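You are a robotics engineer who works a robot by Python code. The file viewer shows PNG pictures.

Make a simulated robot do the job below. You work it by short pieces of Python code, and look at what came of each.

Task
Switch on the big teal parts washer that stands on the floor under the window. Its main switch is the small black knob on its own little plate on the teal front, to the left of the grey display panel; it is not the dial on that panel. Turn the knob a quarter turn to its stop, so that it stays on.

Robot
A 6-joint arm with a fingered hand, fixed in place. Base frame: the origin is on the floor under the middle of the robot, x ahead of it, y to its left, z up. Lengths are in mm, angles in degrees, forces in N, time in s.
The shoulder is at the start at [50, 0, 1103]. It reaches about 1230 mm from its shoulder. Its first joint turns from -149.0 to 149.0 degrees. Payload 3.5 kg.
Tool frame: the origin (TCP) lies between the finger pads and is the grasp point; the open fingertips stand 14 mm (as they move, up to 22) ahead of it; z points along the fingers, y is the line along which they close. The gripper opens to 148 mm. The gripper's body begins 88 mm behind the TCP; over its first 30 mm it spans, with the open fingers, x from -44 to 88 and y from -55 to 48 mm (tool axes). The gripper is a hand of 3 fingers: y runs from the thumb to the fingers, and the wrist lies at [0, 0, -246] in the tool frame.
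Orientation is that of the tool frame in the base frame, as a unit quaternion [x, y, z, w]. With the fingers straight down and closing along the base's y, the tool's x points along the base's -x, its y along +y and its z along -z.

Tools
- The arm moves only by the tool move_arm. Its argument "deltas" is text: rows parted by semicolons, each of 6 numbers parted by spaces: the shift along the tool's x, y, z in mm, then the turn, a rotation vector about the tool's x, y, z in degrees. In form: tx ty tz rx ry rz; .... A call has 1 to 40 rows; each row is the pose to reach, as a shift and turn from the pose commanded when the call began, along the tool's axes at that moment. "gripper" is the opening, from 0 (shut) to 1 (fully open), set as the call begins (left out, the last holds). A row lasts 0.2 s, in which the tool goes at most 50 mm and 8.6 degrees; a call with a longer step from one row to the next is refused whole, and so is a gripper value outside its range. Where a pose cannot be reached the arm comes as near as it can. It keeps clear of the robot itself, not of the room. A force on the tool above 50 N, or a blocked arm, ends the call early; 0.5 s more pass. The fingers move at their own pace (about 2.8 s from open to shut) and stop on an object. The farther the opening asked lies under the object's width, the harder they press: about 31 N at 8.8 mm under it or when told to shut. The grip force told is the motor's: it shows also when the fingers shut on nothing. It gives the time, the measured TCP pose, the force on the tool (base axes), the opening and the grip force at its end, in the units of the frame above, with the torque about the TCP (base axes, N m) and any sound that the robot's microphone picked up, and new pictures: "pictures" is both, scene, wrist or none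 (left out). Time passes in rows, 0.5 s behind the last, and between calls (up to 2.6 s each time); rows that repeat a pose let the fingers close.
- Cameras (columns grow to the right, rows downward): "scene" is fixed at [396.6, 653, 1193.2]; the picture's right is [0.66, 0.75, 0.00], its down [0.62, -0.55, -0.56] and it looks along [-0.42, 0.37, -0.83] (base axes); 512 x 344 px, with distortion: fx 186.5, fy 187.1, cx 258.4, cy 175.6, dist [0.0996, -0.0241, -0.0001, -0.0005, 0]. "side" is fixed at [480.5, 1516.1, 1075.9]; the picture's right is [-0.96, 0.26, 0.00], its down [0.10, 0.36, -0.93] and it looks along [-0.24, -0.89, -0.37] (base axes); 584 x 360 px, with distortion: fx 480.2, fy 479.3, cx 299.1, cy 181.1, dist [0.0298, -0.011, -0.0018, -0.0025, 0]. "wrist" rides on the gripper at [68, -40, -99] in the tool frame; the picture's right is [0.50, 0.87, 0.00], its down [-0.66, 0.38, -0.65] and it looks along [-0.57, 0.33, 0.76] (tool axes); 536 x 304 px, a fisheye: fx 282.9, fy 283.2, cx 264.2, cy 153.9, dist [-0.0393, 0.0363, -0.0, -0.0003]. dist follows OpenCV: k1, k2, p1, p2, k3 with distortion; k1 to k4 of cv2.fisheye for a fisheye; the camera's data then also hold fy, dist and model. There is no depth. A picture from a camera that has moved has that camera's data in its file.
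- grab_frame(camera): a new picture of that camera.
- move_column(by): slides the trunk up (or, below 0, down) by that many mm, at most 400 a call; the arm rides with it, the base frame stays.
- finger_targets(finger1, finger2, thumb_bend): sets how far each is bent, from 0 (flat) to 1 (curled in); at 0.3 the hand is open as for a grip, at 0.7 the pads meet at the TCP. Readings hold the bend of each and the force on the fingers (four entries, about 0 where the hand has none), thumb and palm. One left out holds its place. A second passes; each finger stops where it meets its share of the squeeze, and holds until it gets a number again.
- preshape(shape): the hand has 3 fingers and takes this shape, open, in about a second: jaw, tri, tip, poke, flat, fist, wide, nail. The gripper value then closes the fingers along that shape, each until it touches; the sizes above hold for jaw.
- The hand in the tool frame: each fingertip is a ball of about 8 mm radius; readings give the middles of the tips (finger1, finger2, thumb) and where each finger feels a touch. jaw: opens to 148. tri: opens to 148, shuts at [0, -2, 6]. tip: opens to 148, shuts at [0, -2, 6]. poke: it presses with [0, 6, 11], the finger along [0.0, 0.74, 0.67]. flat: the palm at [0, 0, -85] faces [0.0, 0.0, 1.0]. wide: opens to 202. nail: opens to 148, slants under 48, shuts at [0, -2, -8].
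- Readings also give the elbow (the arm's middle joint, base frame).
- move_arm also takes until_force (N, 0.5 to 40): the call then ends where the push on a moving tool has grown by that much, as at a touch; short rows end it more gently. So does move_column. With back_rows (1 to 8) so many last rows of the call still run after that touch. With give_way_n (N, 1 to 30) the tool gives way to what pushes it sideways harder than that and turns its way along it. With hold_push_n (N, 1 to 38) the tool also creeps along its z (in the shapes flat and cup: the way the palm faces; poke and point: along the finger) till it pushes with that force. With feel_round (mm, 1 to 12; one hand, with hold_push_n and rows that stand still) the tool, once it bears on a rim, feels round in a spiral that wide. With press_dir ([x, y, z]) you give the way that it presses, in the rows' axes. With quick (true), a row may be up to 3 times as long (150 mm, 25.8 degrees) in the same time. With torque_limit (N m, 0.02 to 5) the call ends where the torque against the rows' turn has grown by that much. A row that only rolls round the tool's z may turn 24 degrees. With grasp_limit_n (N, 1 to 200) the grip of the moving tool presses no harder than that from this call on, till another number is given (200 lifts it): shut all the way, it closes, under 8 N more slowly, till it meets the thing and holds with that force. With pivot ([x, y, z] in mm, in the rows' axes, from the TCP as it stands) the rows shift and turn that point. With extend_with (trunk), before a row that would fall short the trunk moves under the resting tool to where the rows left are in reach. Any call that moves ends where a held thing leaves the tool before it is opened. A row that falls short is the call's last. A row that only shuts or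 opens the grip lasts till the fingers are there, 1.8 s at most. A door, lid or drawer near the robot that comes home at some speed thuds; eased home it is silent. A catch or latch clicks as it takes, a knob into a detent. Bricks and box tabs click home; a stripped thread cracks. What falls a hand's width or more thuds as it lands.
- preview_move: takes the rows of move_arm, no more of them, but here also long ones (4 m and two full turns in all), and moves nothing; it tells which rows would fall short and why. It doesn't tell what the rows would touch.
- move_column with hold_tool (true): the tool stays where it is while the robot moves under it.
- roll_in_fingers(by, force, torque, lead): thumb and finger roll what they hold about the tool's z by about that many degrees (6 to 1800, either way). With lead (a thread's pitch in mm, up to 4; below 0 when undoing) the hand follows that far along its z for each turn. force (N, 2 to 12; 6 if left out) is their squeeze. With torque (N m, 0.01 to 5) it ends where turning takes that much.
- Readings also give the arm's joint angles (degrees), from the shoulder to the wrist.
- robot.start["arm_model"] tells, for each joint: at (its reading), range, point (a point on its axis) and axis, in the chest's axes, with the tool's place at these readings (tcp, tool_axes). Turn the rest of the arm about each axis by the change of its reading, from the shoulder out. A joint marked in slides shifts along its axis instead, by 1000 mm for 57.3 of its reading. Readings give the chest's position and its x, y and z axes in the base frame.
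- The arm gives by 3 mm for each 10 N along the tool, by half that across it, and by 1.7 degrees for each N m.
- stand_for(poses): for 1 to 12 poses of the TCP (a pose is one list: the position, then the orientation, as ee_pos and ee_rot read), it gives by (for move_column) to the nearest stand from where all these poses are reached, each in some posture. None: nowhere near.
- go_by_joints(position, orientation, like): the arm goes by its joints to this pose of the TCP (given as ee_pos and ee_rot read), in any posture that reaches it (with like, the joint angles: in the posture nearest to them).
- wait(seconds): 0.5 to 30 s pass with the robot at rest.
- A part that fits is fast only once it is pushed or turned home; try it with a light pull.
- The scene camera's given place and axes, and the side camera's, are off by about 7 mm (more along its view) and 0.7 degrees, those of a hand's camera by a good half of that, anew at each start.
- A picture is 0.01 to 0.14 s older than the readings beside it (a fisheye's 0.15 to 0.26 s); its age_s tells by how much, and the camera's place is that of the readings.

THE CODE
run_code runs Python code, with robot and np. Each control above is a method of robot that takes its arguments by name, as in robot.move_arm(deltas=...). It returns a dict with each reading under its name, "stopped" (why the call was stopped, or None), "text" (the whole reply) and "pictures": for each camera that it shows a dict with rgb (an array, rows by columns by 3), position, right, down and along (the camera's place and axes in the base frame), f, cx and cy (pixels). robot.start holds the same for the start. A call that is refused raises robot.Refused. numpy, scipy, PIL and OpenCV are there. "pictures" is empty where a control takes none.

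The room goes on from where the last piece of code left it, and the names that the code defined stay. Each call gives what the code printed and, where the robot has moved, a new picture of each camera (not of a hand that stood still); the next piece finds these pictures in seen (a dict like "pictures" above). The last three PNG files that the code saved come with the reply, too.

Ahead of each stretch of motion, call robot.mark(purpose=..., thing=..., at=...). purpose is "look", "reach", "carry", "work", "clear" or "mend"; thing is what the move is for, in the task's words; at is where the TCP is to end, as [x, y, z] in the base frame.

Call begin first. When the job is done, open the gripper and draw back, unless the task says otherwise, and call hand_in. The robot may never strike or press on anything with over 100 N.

Request:
begin()

```text
The code runs in /workdir/runs/start0.
t: 0.0
ee_pos: [-129.5, 661.9, 856.9]
ee_rot: [0.0, 1.0, 0.0, 0.0]
contact_force: [-0.3, -0.7, 0.2]
torque: [-0.02, 0.03, -0.02]
opening: 148.0
finger_force: 0.0
shape: jaw
bend: [0.3, 0.3, 0.3]
finger forces: [0.0, 0.1, 0.0, 0.1, 0.1, 0.0]
fingertips: [[70.8, 40.5, 5.7], [-71.1, 40.7, 5.2], [-0.1, -81.8, 5.6]]
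joint angles: [-105.2, 0.0, 6.8, 7.3, 0.0, -90.0, 15.2]
elbow: [-103.9, 564.0, 1102.6]
trunk travel left (down, up): [-618.0, 352.0]
chest position: [-0.4, 0.4, 1103.3]
chest axes: [[1.0, -0.0002, 0.0], [0.0002, 1.0, -0.0002], [0.0, 0.0002, 1.0]]
at 0 s; pictures: scene, wrist, side
```

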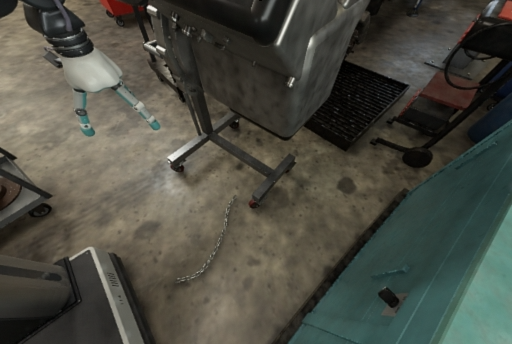

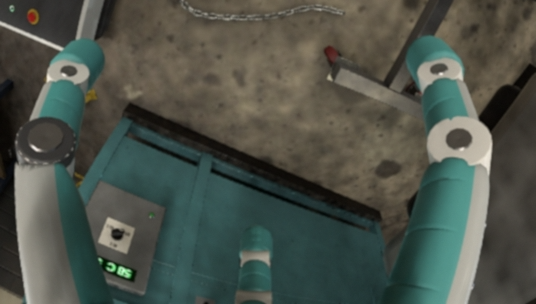

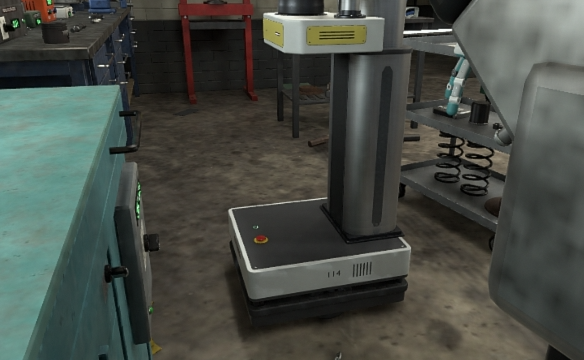

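```python
from PIL import Image
import cv2
print(robot.start.keys())
P=robot.start['pictures']
for k,v in P.items():
    print(k,{a:b for a,b in v.items() if a!='rgb'})
    im=Image.fromarray(v['rgb']); im.resize((im.width*3,im.height*3),Image.LANCZOS).save(f'{k}_big.png')
print(robot.start['arm_model'])
```

```text
dict_keys(['stopped', 'text', 't', 'ee_pos', 'ee_rot', 'contact_force', 'torque', 'opening', 'finger_force', 'shape', 'bend', 'finger forces', 'fingertips', 'joint angles', 'elbow', 'trunk travel left (down, up)', 'chest position', 'chest axes', 'pictures', 'arm_model'])
scene {'position': array([ 396.6,  653. , 1193.2]), 'right': array([0.6608, 0.7506, 0.    ]), 'down': array([ 0.6224, -0.548 , -0.5589]), 'along': array([-0.4195,  0.3693, -0.8292]), 'f': 186.5, 'cx': 258.4, 'cy': 175.6, 'fy': 187.1, 'dist': array([ 0.0996, -0.0241, -0.0001, -0.0005,  0.    ]), 'model': 'radial', 'age_s': 0.107}
wrist {'position': array([-198.2,  623.3,  956.1]), 'right': array([-0.4992,  0.8665, -0.0018]), 'down': array([0.6558, 0.3793, 0.6527]), 'along': array([ 0.5663,  0.3246, -0.7576]), 'f': 282.9, 'cx': 264.2, 'cy': 153.9, 'fy': 283.2, 'dist': array([-0.0393,  0.0363, -0.    , -0.0003]), 'model': 'fisheye', 'age_s': 0.215}
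side {'position': array([ 480.5, 1516.1, 1075.9]), 'right': array([-0.9647,  0.2633,  0.    ]), 'down': array([ 0.0985,  0.3609, -0.9274]), 'along': array([-0.2442, -0.8947, -0.3741]), 'f': 480.2, 'cx': 299.1, 'cy': 181.1, 'fy': 479.3, 'dist': array([ 0.0298, -0.011 , -0.0018, -0.0025,  0.    ]), 'model': 'radial', 'age_s': 0.131}
{'at': [-105.22, 0.0, 6.8, 7.29, -0.01, -90.0, 15.24], 'range': [[-147.0, 147.0], [0.0, 0.0], [0.0, 16.0], [0.0, 16.0], [-164.0, 164.0], [-115.0, 115.0], [-172.0, 172.0]], 'point': [[50.0, -0.2, -109.9], [50.0, -0.2, 0.1], [-65.1, 423.0, 0.1], [-103.8, 565.0, 0.2], [-103.8, 565.0, 0.2], [-130.0, 661.5, 0.2], [-130.0, 661.6, -64.8]], 'axis': [[0.0, 0.0002, -1.0], [0.0, 0.0, 0.0], [-0.2626, 0.9649, 0.0002], [-0.2626, 0.9649, 0.0002], [-0.2626, 0.9649, 0.0002], [0.9649, 0.2626, 0.0002], [0.0001, 0.0003, -1.0]], 'slides': [False, False, True, True, False, False, False], 'tcp': [-130.0, 661.6, -245.5], 'tool_axes': [[-1.0, 0.0002, -0.0001], [0.0002, 1.0, 0.0003], [0.0001, 0.0003, -1.0]]}
at 0 s; pictures: scene_big.png, wrist_big.png, side_big.png
```

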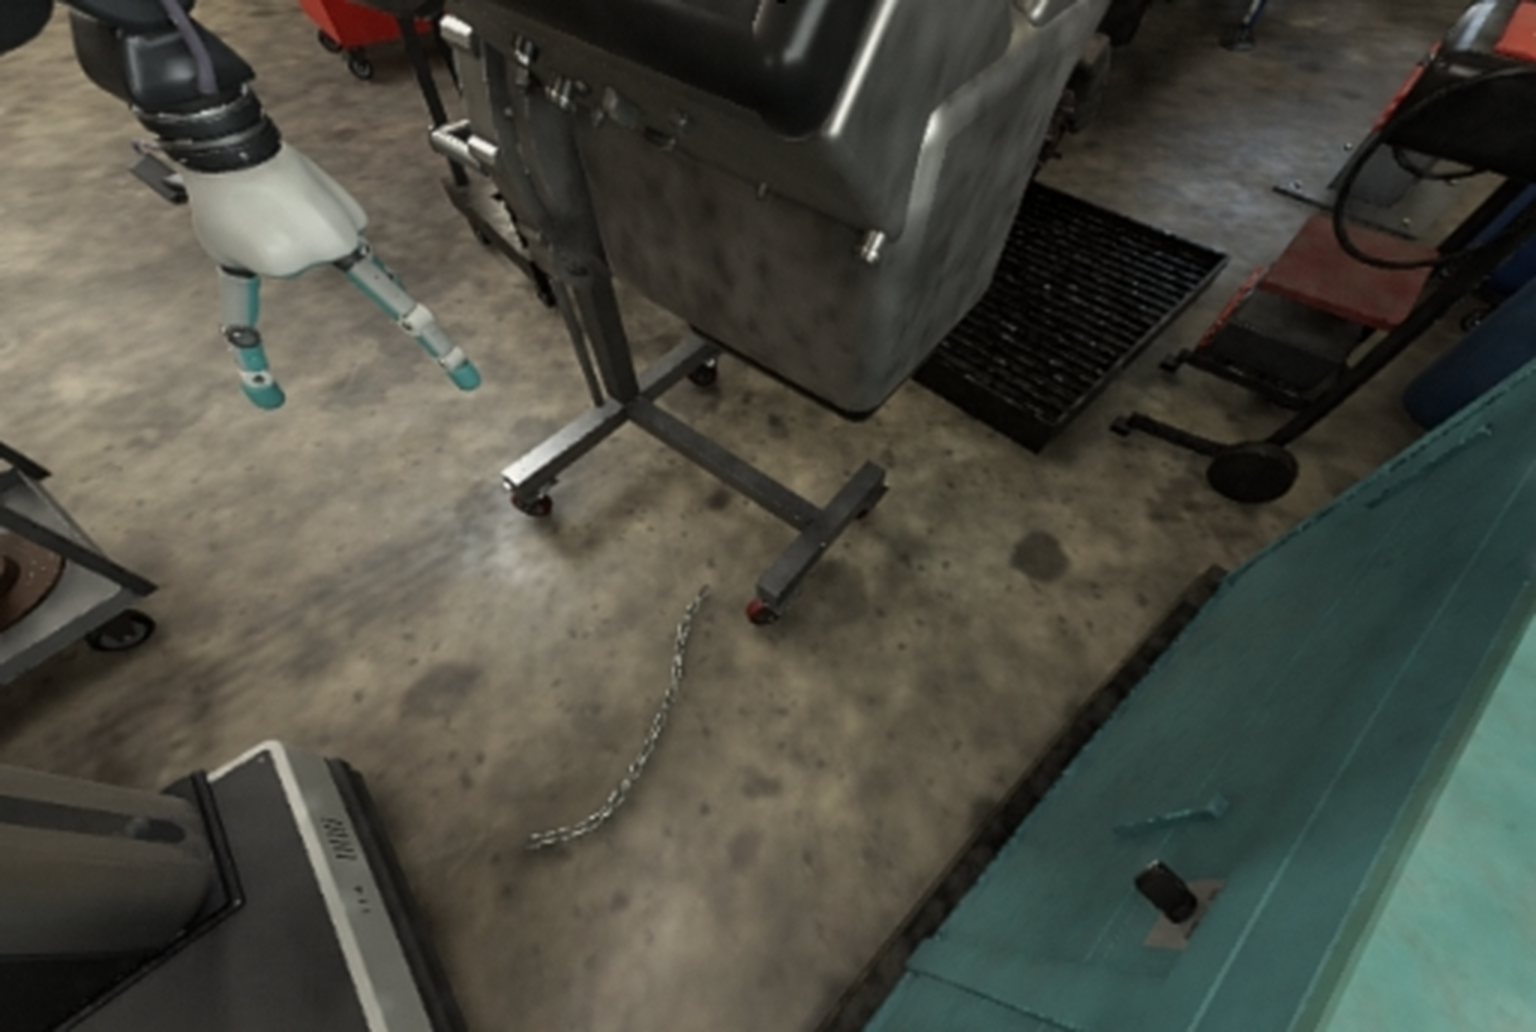

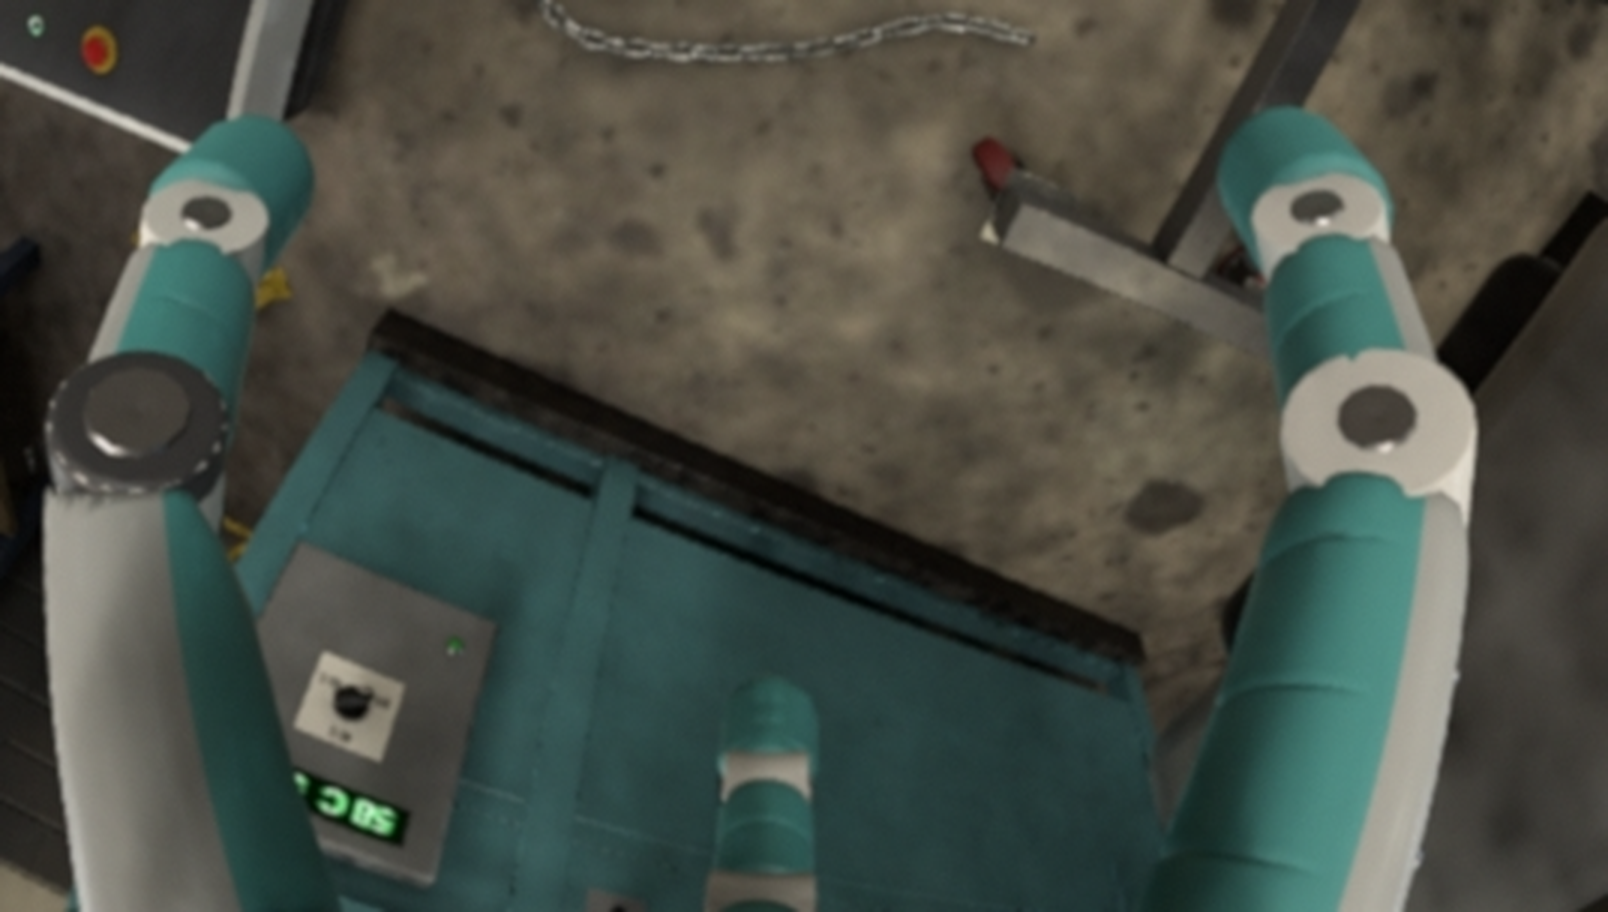

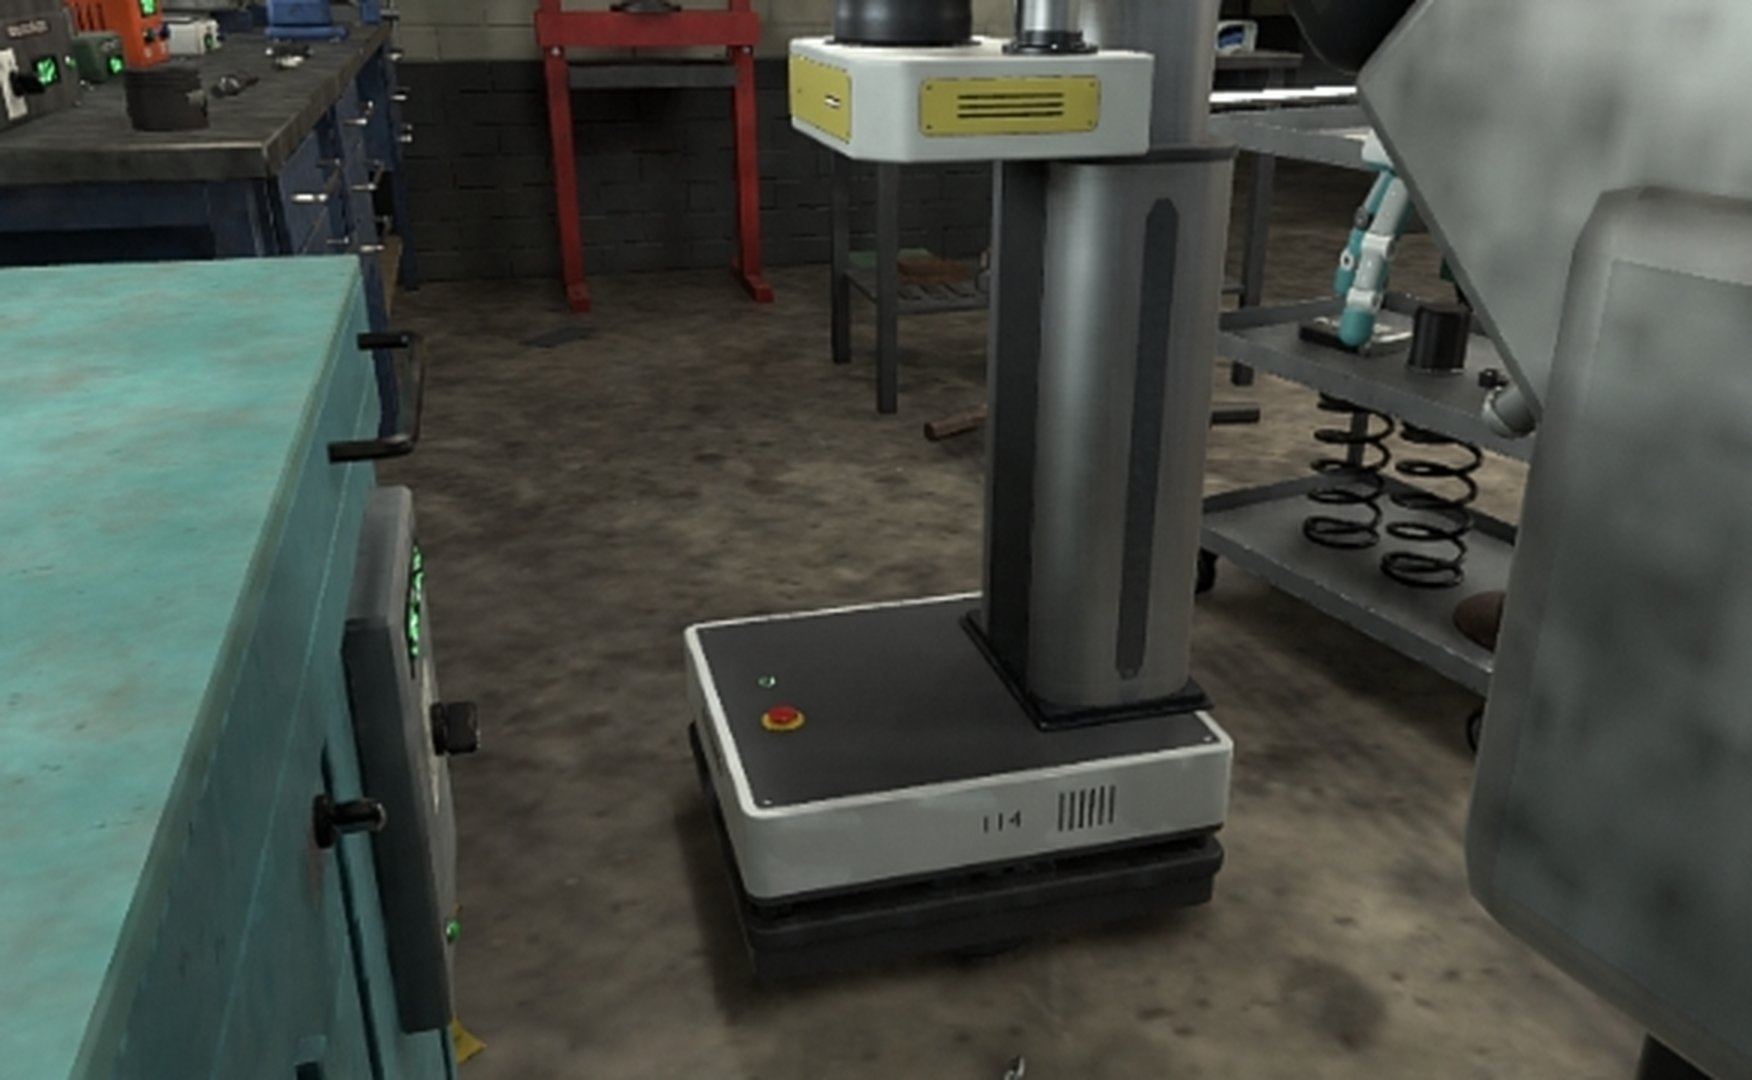

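```python
def crop(rgb,x0,y0,x1,y1,s,name,gain=1.0,gamma=1.0):
    a=(np.clip((rgb[y0:y1,x0:x1]/255.0)**gamma*gain,0,1)*255).astype(np.uint8)
    im=Image.fromarray(a).resize(((x1-x0)*s,(y1-y0)*s),Image.BICUBIC); im.save(name)
def avg(cam,n=8):
    fr=[robot.grab_frame(camera=cam) for i in range(n)]
    return fr
f=robot.grab_frame(camera='scene'); print(f.keys())
def stack(cam,n=8):
    L=[]
    for i in range(n):
        f=robot.grab_frame(camera=cam); L.append(f['pictures'][cam]['rgb'].astype(float))
    p=dict(f['pictures'][cam]); p['rgb']=np.mean(L,0); return p
S0=stack('scene'); D0=stack('side'); W0=stack('wrist')
crop(S0['rgb'],360,255,430,325,14,'a.png',1.2,0.7)
crop(D0['rgb'],90,220,170,300,12,'b.png',1.2,0.7)
crop(W0['rgb'],70,170,270,304,6,'c.png',1.2,0.7)
```

```text
dict_keys(['stopped', 'text', 'taken', 'pictures'])
at 0 s; pictures: a.png, b.png, c.png
```

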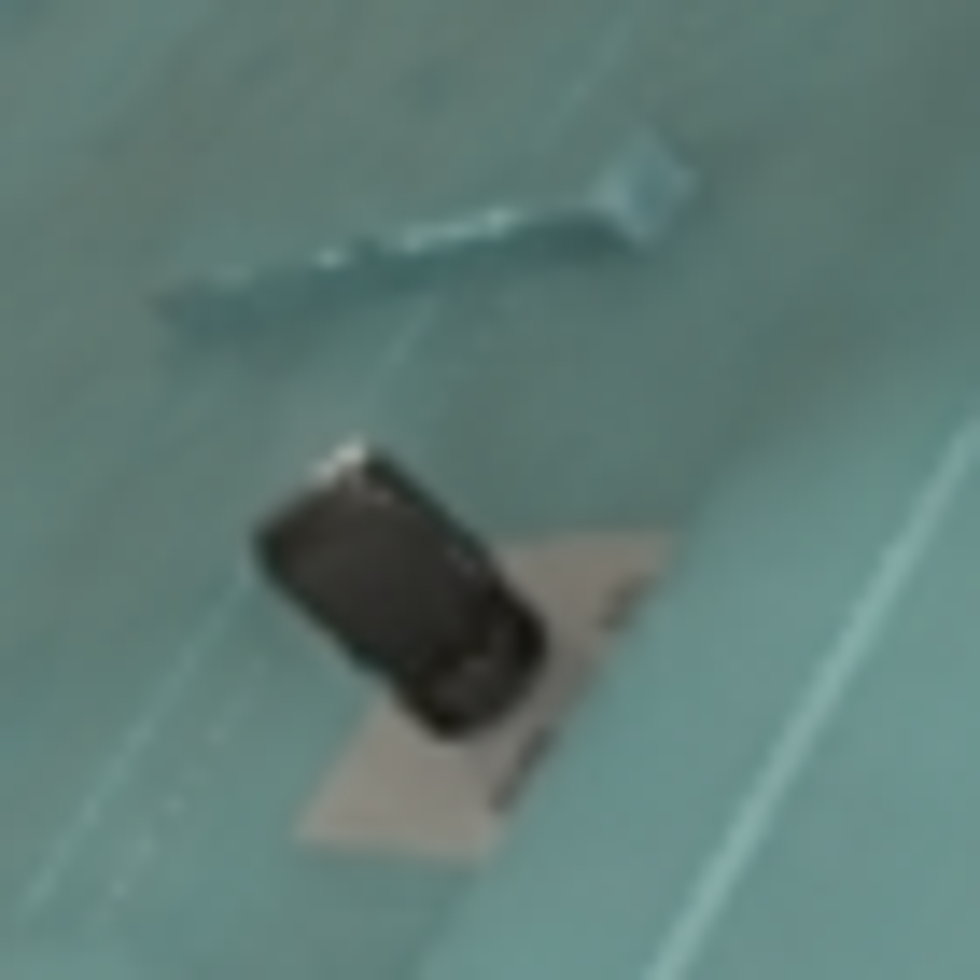

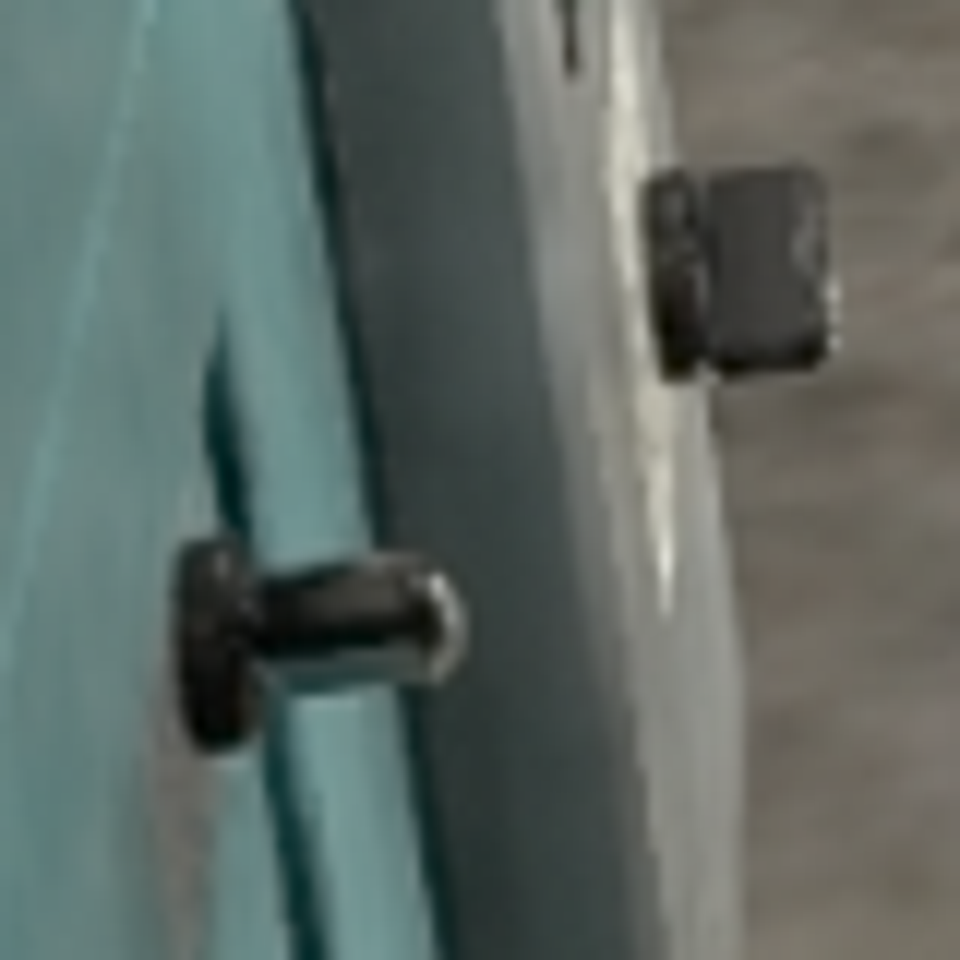

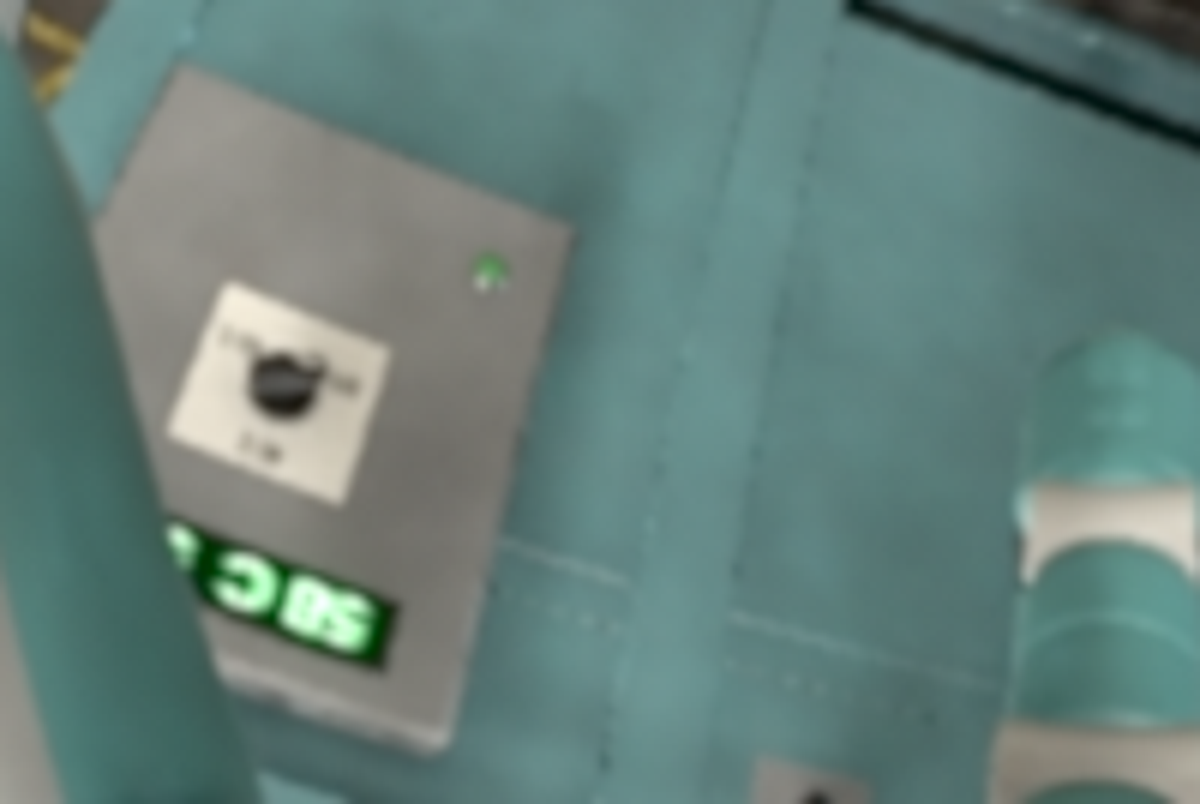

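```python
from scipy.spatial.transform import Rotation as R
def Km(p): return np.array([[p['f'],0,p['cx']],[0,p['fy'],p['cy']],[0,0,1.]])
def Rc(p): return np.array([p['right'],p['down'],p['along']]).T
def ray(p,u,v):
    pt=np.array([[[u,v]]],float)
    if p['model']=='fisheye': n=cv2.fisheye.undistortPoints(pt,Km(p),np.array(p['dist'],float))[0,0]
    else: n=cv2.undistortPointsIter(pt,Km(p),np.array(p['dist'],float),None,None,(3,100,1e-9))[0,0]
    d=Rc(p)@np.array([n[0],n[1],1]); return np.array(p['position'],float),d/np.linalg.norm(d)
def proj(p,X):
    X=np.atleast_2d(np.array(X,float)); c=(X-p['position'])@Rc(p)
    if p['model']=='fisheye': return cv2.fisheye.projectPoints(c[None],np.zeros(3),np.zeros(3),Km(p),np.array(p['dist'],float))[0][0]
    return cv2.projectPoints(c,np.zeros(3),np.zeros(3),Km(p),np.array(p['dist'],float))[0][:,0]
def tri(*rs):
    A=np.zeros((3,3));b=np.zeros(3)
    for o,d in rs:
        M=np.eye(3)-np.outer(d,d);A+=M;b+=M@o
    X=np.linalg.solve(A,b)
    return X,[round(float(np.linalg.norm(np.cross(X-o,d))),1) for o,d in rs]
def onz(r,z): o,d=r; return o+d*(z-o[2])/d[2]
def onplane(r,p0,n): o,d=r; return o+d*((p0-o)@n)/(d@n)
np.set_printoptions(precision=2,suppress=True)
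print('base',tri(ray(S0,393.6,302.3),ray(D0,106.6,273.2)))
print('tip',tri(ray(S0,381.6,290.2),ray(D0,127,271.2)))
print('dial',tri(ray(W0,117,234),ray(D0,157,242)))
print('led',tri(ray(W0,151,215),ray(D0,150.5,309.5)))
for uv in [(130,104),(380,212),(250,155)]: print('floor w',onz(ray(W0,*uv),0))
for uv in [(404,188),(270,343),(330,272)]: print('floor s',onz(ray(S0,*uv),0))
b=tri(ray(S0,393.6,302.3),ray(D0,106.6,273.2))[0]
print(proj(W0,b))
```

```text
base (array([582.63, 877.53, 695.04]), [7.0, 7.0])
tip (array([555.89, 878.7 , 694.88]), [6.3, 6.3])
dial (array([535.09, 576.96, 581.82]), [4.1, 4.1])
led (array([557.91, 654.01, 467.28]), [0.7, 0.7])
floor w [559.44 403.01  -0.  ]
floor w [ 566.79 1860.98   -0.  ]
floor w [553.96 981.11   0.  ]
floor s [ 552.   1887.12    0.  ]
floor s [530.   607.67   0.  ]
floor s [ 543.03 1057.03    0.  ]
[[206.04 304.8 ]]
at 0 s; pictures: none, as the robot has not moved
```

```python
print('fitting',tri(ray(S0,291,82),ray(D0,502,137)))
print('pan corner',tri(ray(S0,287,138),ray(D0,493,298)))
print('cover corner',tri(ray(S0,277,44),ray(D0,453,27)))
print('handle top',tri(ray(S0,406,268),ray(D0,103,350)))
n=np.array([-1.,0,0]); p0=np.array([585.,877,695])
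for uv in [(406,268),(372,277),(381,314.5),(394.5,316),(408,293)]: print(uv,onplane(ray(S0,*uv),p0,n))
print('fingertips check', proj(S0,[[-129.5-70.8,661.9+40.5,851],[-129.5+71,661.9+40.7,851],[-129.5,661.9-81.8,851]]), proj(D0,[[-129.5-70.8,661.9+40.5,851],[-129.5+71,661.9+40.7,851],[-129.5,661.9-81.8,851]]))
AM=robot.start['arm_model']
def fk(q,chest=(0,0,1103)):
    Rm=np.eye(3);t=np.zeros(3)
    for i in range(7):
        a=np.array(AM['axis'][i]);p=np.array(AM['point'][i]);dq=q[i]-AM['at'][i]
        if np.linalg.norm(a)<.5: continue
        if AM['slides'][i]: Ri=np.eye(3);ti=a*dq*1000/57.3
        else: Ri=R.from_rotvec(a*np.radians(dq)).as_matrix();ti=p-Ri@p
        t=Rm@ti+t;Rm=Rm@Ri
    return Rm@np.array(AM['tcp'])+t+np.array(chest),Rm@np.array(AM['tool_axes']).T
from scipy.optimize import least_squares
def Rtool(roll,yaw=0,pitch=0):
    R0=np.array([[0,0,-1.],[0,1,0],[1,0,0]]).T
    return R.from_euler('z',yaw,degrees=True).as_matrix()@R.from_euler('y',pitch,degrees=True).as_matrix()@R.from_euler('x',roll,degrees=True).as_matrix()@R0
def ik(p,Rt,q0):
    def res(x):
        q=[x[0],0,x[1],x[1],x[2],x[3],x[4]];pp,RR=fk(q,(0,0,x[5]))
        return np.r_[pp-p,200*R.from_matrix(RR.T@Rt).as_rotvec()]
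    s=least_squares(res,q0);return s.x,s.cost
for roll in(-90,-45,0,45,90,135):
    print(roll,ik(np.array([565,878,695]),Rtool(roll),[-75,12,-60,-80,0,700]),ik(np.array([565,878,695]),Rtool(roll),[-75,12,60,-80,0,700]))
poses=[[565,878,695,*R.from_matrix(Rtool(r)).as_quat()] for r in(-45,45)]
print(robot.stand_for(poses=[list(map(float,p)) for p in poses])['text'])
crop(S0['rgb'],0,0,200,170,6,'a.png',1.2,0.7)
crop(D0['rgb'],400,0,584,200,5,'b.png',1.2,0.7)
```

```text
fitting (array([  91.24, 1037.77,  909.53]), [4.1, 4.1])
pan corner (array([  88.56, 1066.64,  691.72]), [1.4, 1.4])
cover corner (array([ 118.8 ,  943.77, 1029.5 ]), [1.9, 1.9])
handle top (array([583.29, 988.53, 652.54]), [6.2, 6.2])
(406, 268) [ 585.   1003.02  627.67]
(372, 277) [585.   998.15 454.23]
(381, 314.5) [585.   854.81 647.81]
(394.5, 316) [585.   853.83 699.98]
(408, 293) [585.   913.74 699.41]
fingertips check [[131.8  101.93]
 [155.49 128.91]
 [ 91.43 135.54]] [[517.   106.03]
 [454.95 110.66]
 [452.79  95.99]]
-90 (array([-72.95,  13.71, -90.  , -72.96, -90.01, 694.61]), np.float64(5.356771095061536e-26)) (array([-72.95,  13.71, -90.  , -72.96, -90.01, 694.61]), np.float64(3.7587735176994486e-26))
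-45 (array([-72.95,  13.71, -90.  , -72.96, -45.01, 694.63]), np.float64(7.355891242925527e-26)) (array([-72.95,  13.71, -90.  , -72.96, -45.01, 694.63]), np.float64(1.9314560075851977e-20))
0 (array([-72.95,  13.71, -90.  , -72.96,  -0.01, 694.68]), np.float64(3.787142349356289e-24)) (array([-72.95,  13.71, -90.  , -72.96,  -0.01, 694.68]), np.float64(4.0857982299768016e-26))
45 (array([-72.95,  13.71, -90.  , -72.96,  44.99, 694.71]), np.float64(6.981444007458797e-26)) (array([-72.95,  13.71, -90.  , -72.96,  44.99, 694.71]), np.float64(1.024649818341968e-27))
90 (array([-72.95,  13.71, -90.  , -72.96,  89.99, 694.71]), np.float64(5.161323569815628e-21)) (array([ -72.95,   13.71,  270.  ,  -72.96, -270.01,  694.71]), np.float64(1.5824504263382708e-26))
135 (array([-72.95,  13.71, -90.  , -72.96, 134.99, 694.69]), np.float64(8.146124602844348e-26)) (array([-72.95,  13.71, -90.  , -72.96, 134.99, 694.69]), np.float64(4.942766516963033e-25))
by: None
at 0 s; pictures: scene, wrist, side, a.png, b.png
```

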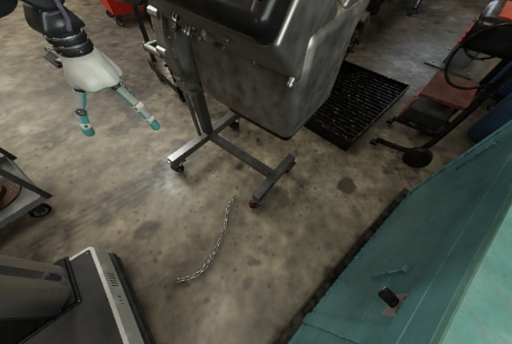

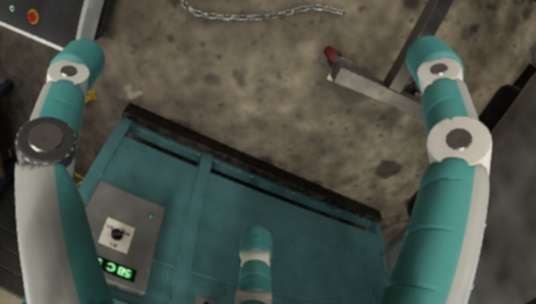

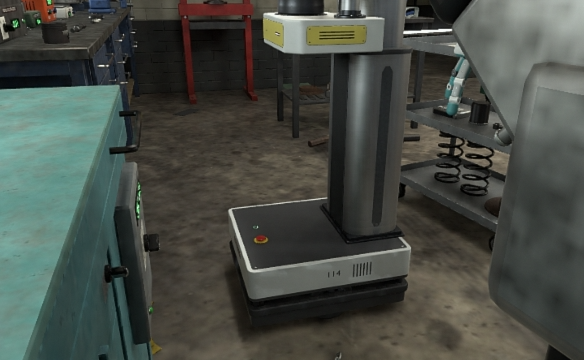

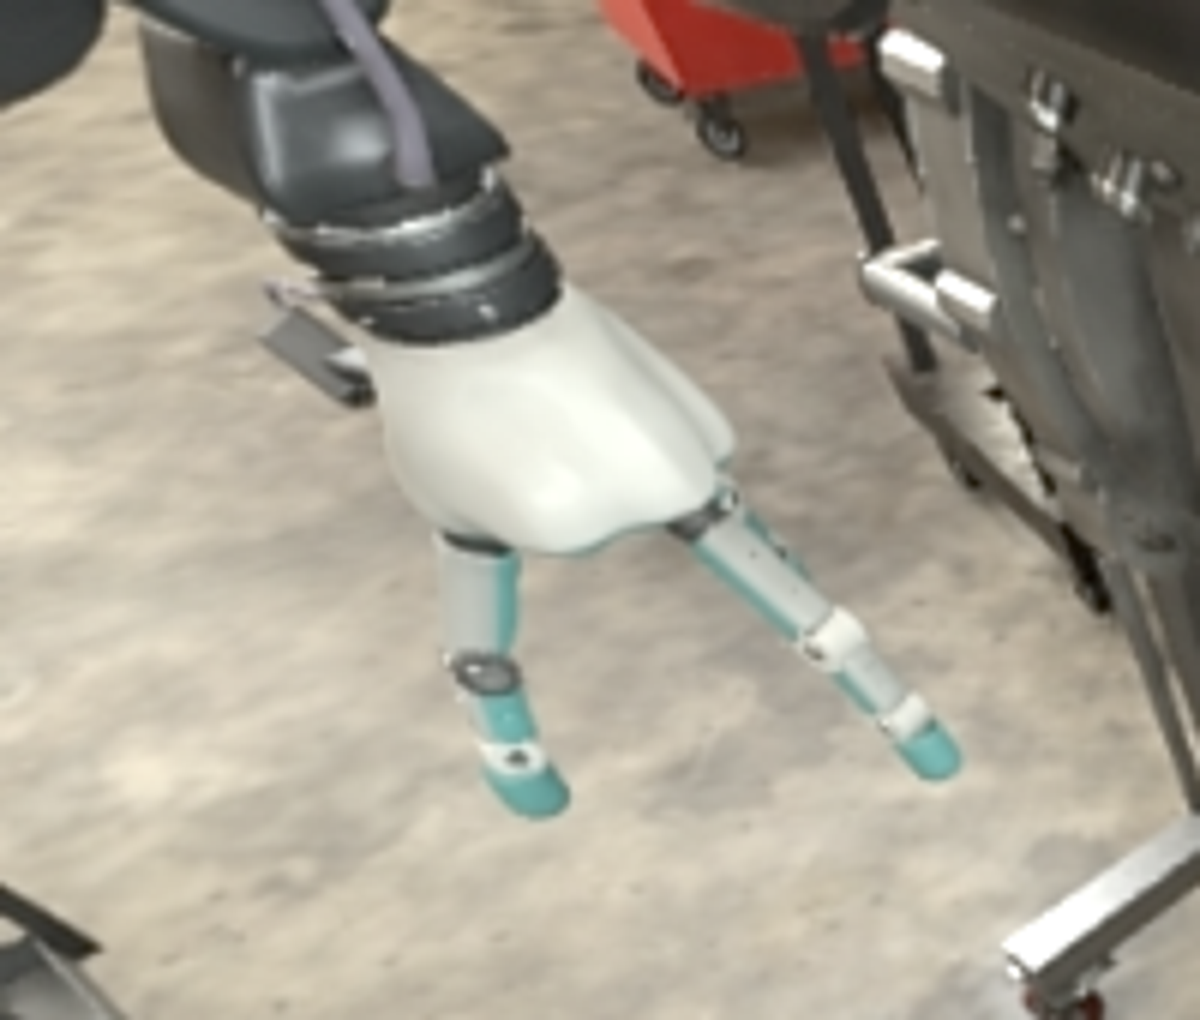

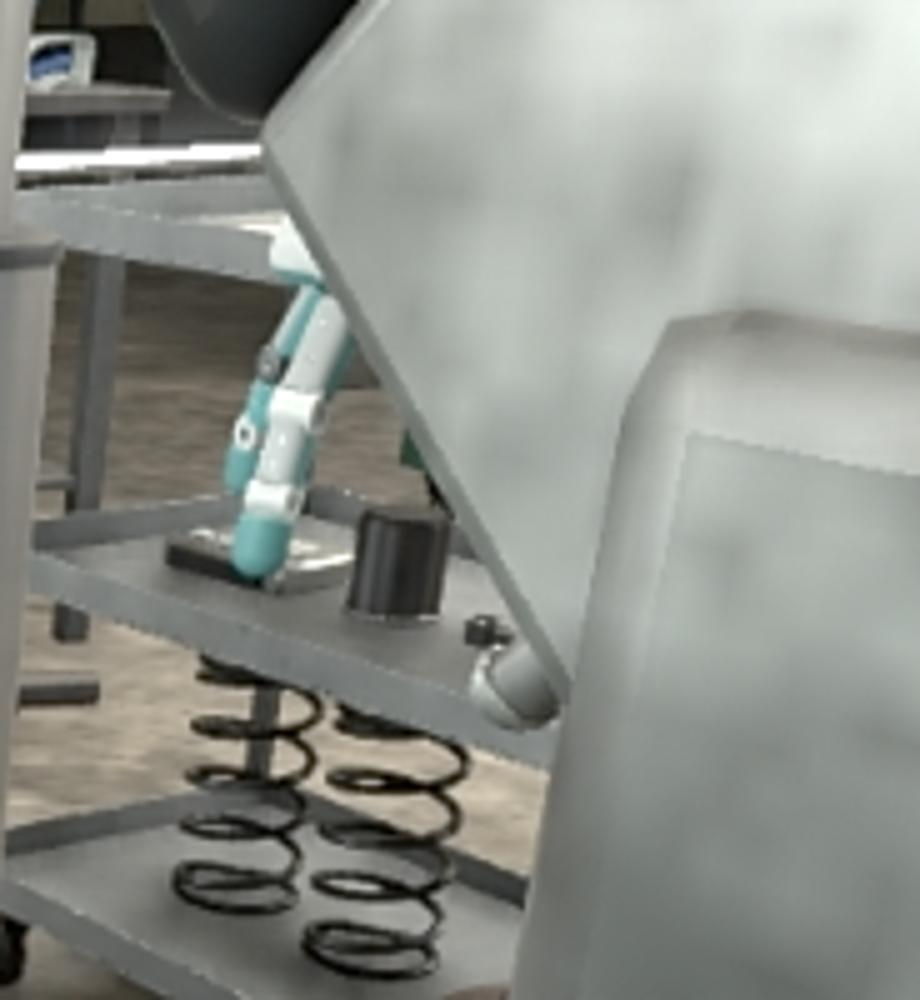

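```python
cur={'p':np.array(robot.start['ee_pos'],float),'R':R.from_quat(robot.start['ee_rot']).as_matrix()}
def row(p,Rt,p0=None,R0=None):
    p0=cur['p'] if p0 is None else p0; R0=cur['R'] if R0 is None else R0
    return np.r_[R0.T@(np.array(p,float)-p0),np.degrees(R.from_matrix(R0.T@Rt).as_rotvec())]
def fmt(rows): return '; '.join(' '.join(f'{v:.3f}' for v in r) for r in rows)
print(robot.preview_move(deltas=fmt([row([465,878,1103],Rtool(-45))]))['text'])
print(robot.preview_move(deltas=fmt([row([565,878,1103],Rtool(-45))]))['text'])
print(robot.preview_move(deltas=fmt([row([565,878,695],Rtool(-45))]))['text'])
for z in (1103,1000,903,800,703,695,650):
    print(z,robot.stand_for(poses=[[565.,878.,float(z),*map(float,R.from_matrix(Rtool(-45)).as_quat())]])['text'])
```

```text
would fall short: row 1 (row 1: the arm can't take that pose from this posture; short by 676.0 mm and 98.0 degrees; another posture of the arm reaches the last pose; with extend_with the robot looks for a place from which the rows are in reach)
fingertips at the last pose, as now bent (base frame): [[470.0, 857.0, 1024.0], [470.0, 957.0, 1125.0], [470.0, 820.0, 1161.0]]
would fall short: row 1 (row 1: the arm can't take that pose from this posture; short by 764.0 mm and 98.0 degrees; another posture of the arm reaches the last pose; with extend_with the robot looks for a place from which the rows are in reach)
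fingertips at the last pose, as now bent (base frame): [[570.0, 856.0, 1024.0], [570.0, 957.0, 1125.0], [570.0, 820.0, 1161.0]]
would fall short: row 1 (row 1: the arm can't take that pose from this posture; short by 739.0 mm and 98.0 degrees; no clear posture reaches the last pose from here; with extend_with the robot looks for a place from which the rows are in reach)
fingertips at the last pose, as now bent (base frame): [[571.0, 857.0, 616.0], [571.0, 957.0, 717.0], [570.0, 820.0, 753.0]]
1103 by: 0.0
1000 by: None
903 by: -200.0
800 by: None
703 by: -400.0
695 by: None
650 by: None
at 0 s; pictures: scene, wrist, side
```

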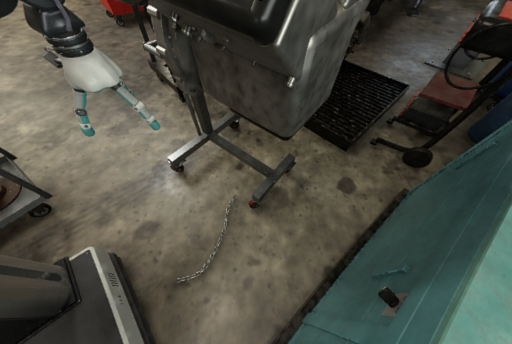

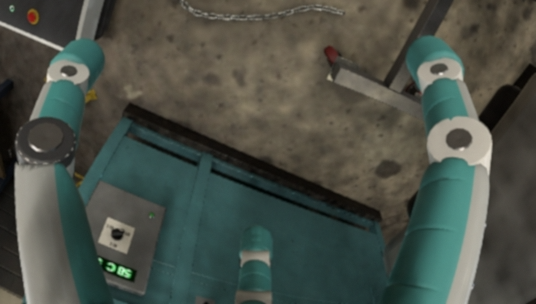

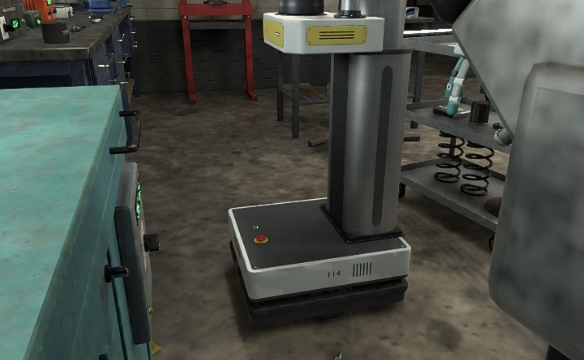

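```python
robot.mark(purpose='reach',thing="parts washer's main switch knob",at=[465,878,700])
r=robot.move_column(by=-400); print(r['text'])
def upd(r):
    cur['p']=np.array(r['ee_pos'],float);cur['R']=R.from_quat(r['ee_rot']).as_matrix();cur['q']=r['joint angles'];cur['chest']=np.array(r['chest position'])
upd(r)
q0=np.array(cur['q'],float); cz=cur['chest'][2]
x,c=ik(np.array([465,878,cz]),Rtool(-45),[-75,12,-90,-80,-45,cz]); q1=np.array([x[0],0,x[1],x[1],x[2],x[3],x[4]]); print(q1)
N=26; rows=[];prev=fk(q0,(0,0,cz)); pa,Ra=prev
def ease(t,a=0.2):
    v=1/(1-a)
    return v*t*t/(2*a) if t<a else (1-v*(1-t)**2/(2*a) if t>1-a else v*(t-a/2))
for i in range(1,N+1):
    s=ease(i/N); q=q0+(q1-q0)*s; p,Rt=fk(q,(0,0,cz))
    print(i,p,round(np.linalg.norm(p-prev[0]),1),round(np.degrees(R.from_matrix(prev[1].T@Rt).magnitude()),1)); prev=(p,Rt)
    rows.append(row(p,Rt,pa,Ra))
print(robot.preview_move(deltas=fmt(rows))['text'])
```

```text
t: 4.9
ee_pos: [-130.3, 660.9, 455.3]
ee_rot: [0.0, 1.0, 0.0, 0.0]
contact_force: [0.0, 0.5, -0.8]
torque: [0.0, -0.03, -0.04]
opening: 148.0
finger_force: 0.1
shape: jaw
bend: [0.3, 0.3, 0.3]
finger forces: [0.2, 0.0, 0.0, 0.0, 0.1, 0.0]
fingertips: [[70.8, 40.5, 5.7], [-71.1, 40.7, 5.2], [-0.1, -81.8, 5.6]]
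joint angles: [-105.3, 0.0, 6.8, 7.3, 0.0, -90.0, 15.3]
elbow: [-102.8, 565.0, 698.9]
trunk travel left (down, up): [-218.0, 752.0]
chest position: [0.2, -0.2, 701.9]
chest axes: [[1.0, 0.0, 0.0], [0.0, 1.0, -0.0002], [0.0, 0.0002, 1.0]]
[-79.09   0.    13.02  13.02 -90.   -79.09 -45.01]
1 [-128.2   663.49  456.41] 3.4 0.4
2 [-119.71  669.4   456.51] 10.3 1.3
3 [-105.43  679.06  456.94] 17.2 2.2
4 [-85.17 692.2  458.09] 24.2 3.1
5 [-58.71 708.39 460.51] 31.1 4.1
6 [-27.81 726.04 464.6 ] 35.8 4.7
7 [  3.57 742.67 470.06] 35.9 4.7
8 [ 35.16 758.19 476.87] 35.8 4.8
9 [ 66.83 772.59 484.97] 35.7 4.8
10 [ 98.44 785.9  494.32] 35.6 4.9
11 [129.88 798.11 504.85] 35.3 4.9
12 [161.   809.26 516.52] 35.1 5.0
13 [191.71 819.39 529.24] 34.7 5.0
14 [221.88 828.53 542.93] 34.4 5.1
15 [251.42 836.74 557.52] 34.0 5.1
16 [280.25 844.07 572.92] 33.5 5.2
17 [308.27 850.59 589.03] 33.0 5.2
18 [335.41 856.37 605.75] 32.4 5.3
19 [361.63 861.48 622.99] 31.8 5.4
20 [386.87 866.   640.64] 31.1 5.4
21 [411.01 870.   658.52] 30.3 5.5
22 [431.14 873.11 674.22] 25.7 4.8
23 [446.26 875.34 686.48] 19.6 3.8
24 [456.77 876.84 695.25] 13.8 2.7
25 [462.96 877.71 700.51] 8.2 1.6
26 [465.   878.   702.27] 2.7 0.5
every row is in reach
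fingertips at the last pose, as now bent (base frame): [[472.0, 857.0, 624.0], [472.0, 957.0, 724.0], [472.0, 820.0, 761.0]]
at 5 s; pictures: scene, wrist, side
```

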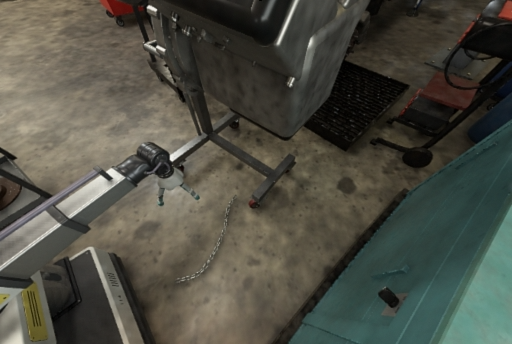

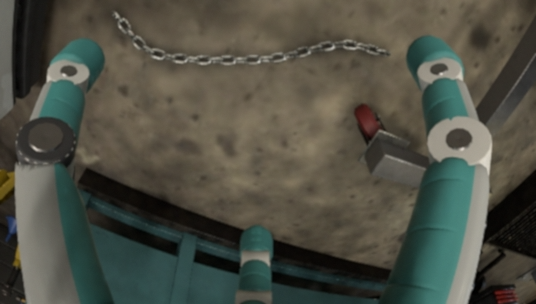

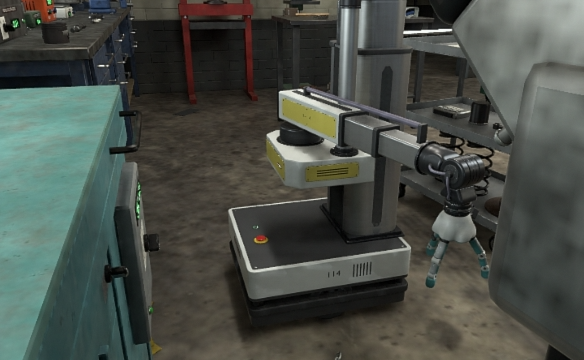

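```python
W1=seen['wrist'];S1=seen['scene'];D1=seen['side']
r=robot.move_arm(deltas=fmt(rows),gripper=0.4); print(r['text']); upd(r)
W2=stack('wrist');S2=stack('scene');D2=stack('side')
crop(W2['rgb'],0,0,536,304,3,'a.png',1.1,0.8)
crop(W2['rgb'],204,10,324,130,8,'b.png',1.2,0.7)
print(proj(W2,[[583,877,695],[556,878,695]]))
```

```text
t: 10.5
ee_pos: [467.5, 878.7, 703.3]
ee_rot: [-0.271, 0.655, -0.27, 0.652]
contact_force: [0.0, -0.3, 0.6]
torque: [-0.02, -0.02, -0.01]
opening: 58.6
finger_force: 0.0
shape: jaw
bend: [0.54, 0.54, 0.54]
finger forces: [0.1, 0.0, 0.0, 0.1, 0.0, 0.0]
fingertips: [[32.8, 19.4, 5.7], [-32.9, 19.7, 6.4], [0.0, -38.0, 5.4]]
joint angles: [-79.0, 0.0, 12.8, 13.2, -89.8, -79.2, -45.0]
elbow: [204.6, 781.4, 703.0]
joints allow a turn about the tool's z of: [210.0, -120.0]
trunk travel left (down, up): [-218.0, 752.0]
chest position: [-0.5, 0.1, 704.2]
chest axes: [[1.0, 0.0, 0.0], [0.0, 1.0, -0.0002], [0.0, 0.0002, 1.0]]
[[273.63  46.59]
 [275.19  59.84]]
at 10 s; pictures: scene, wrist, side, a.png, b.png
```

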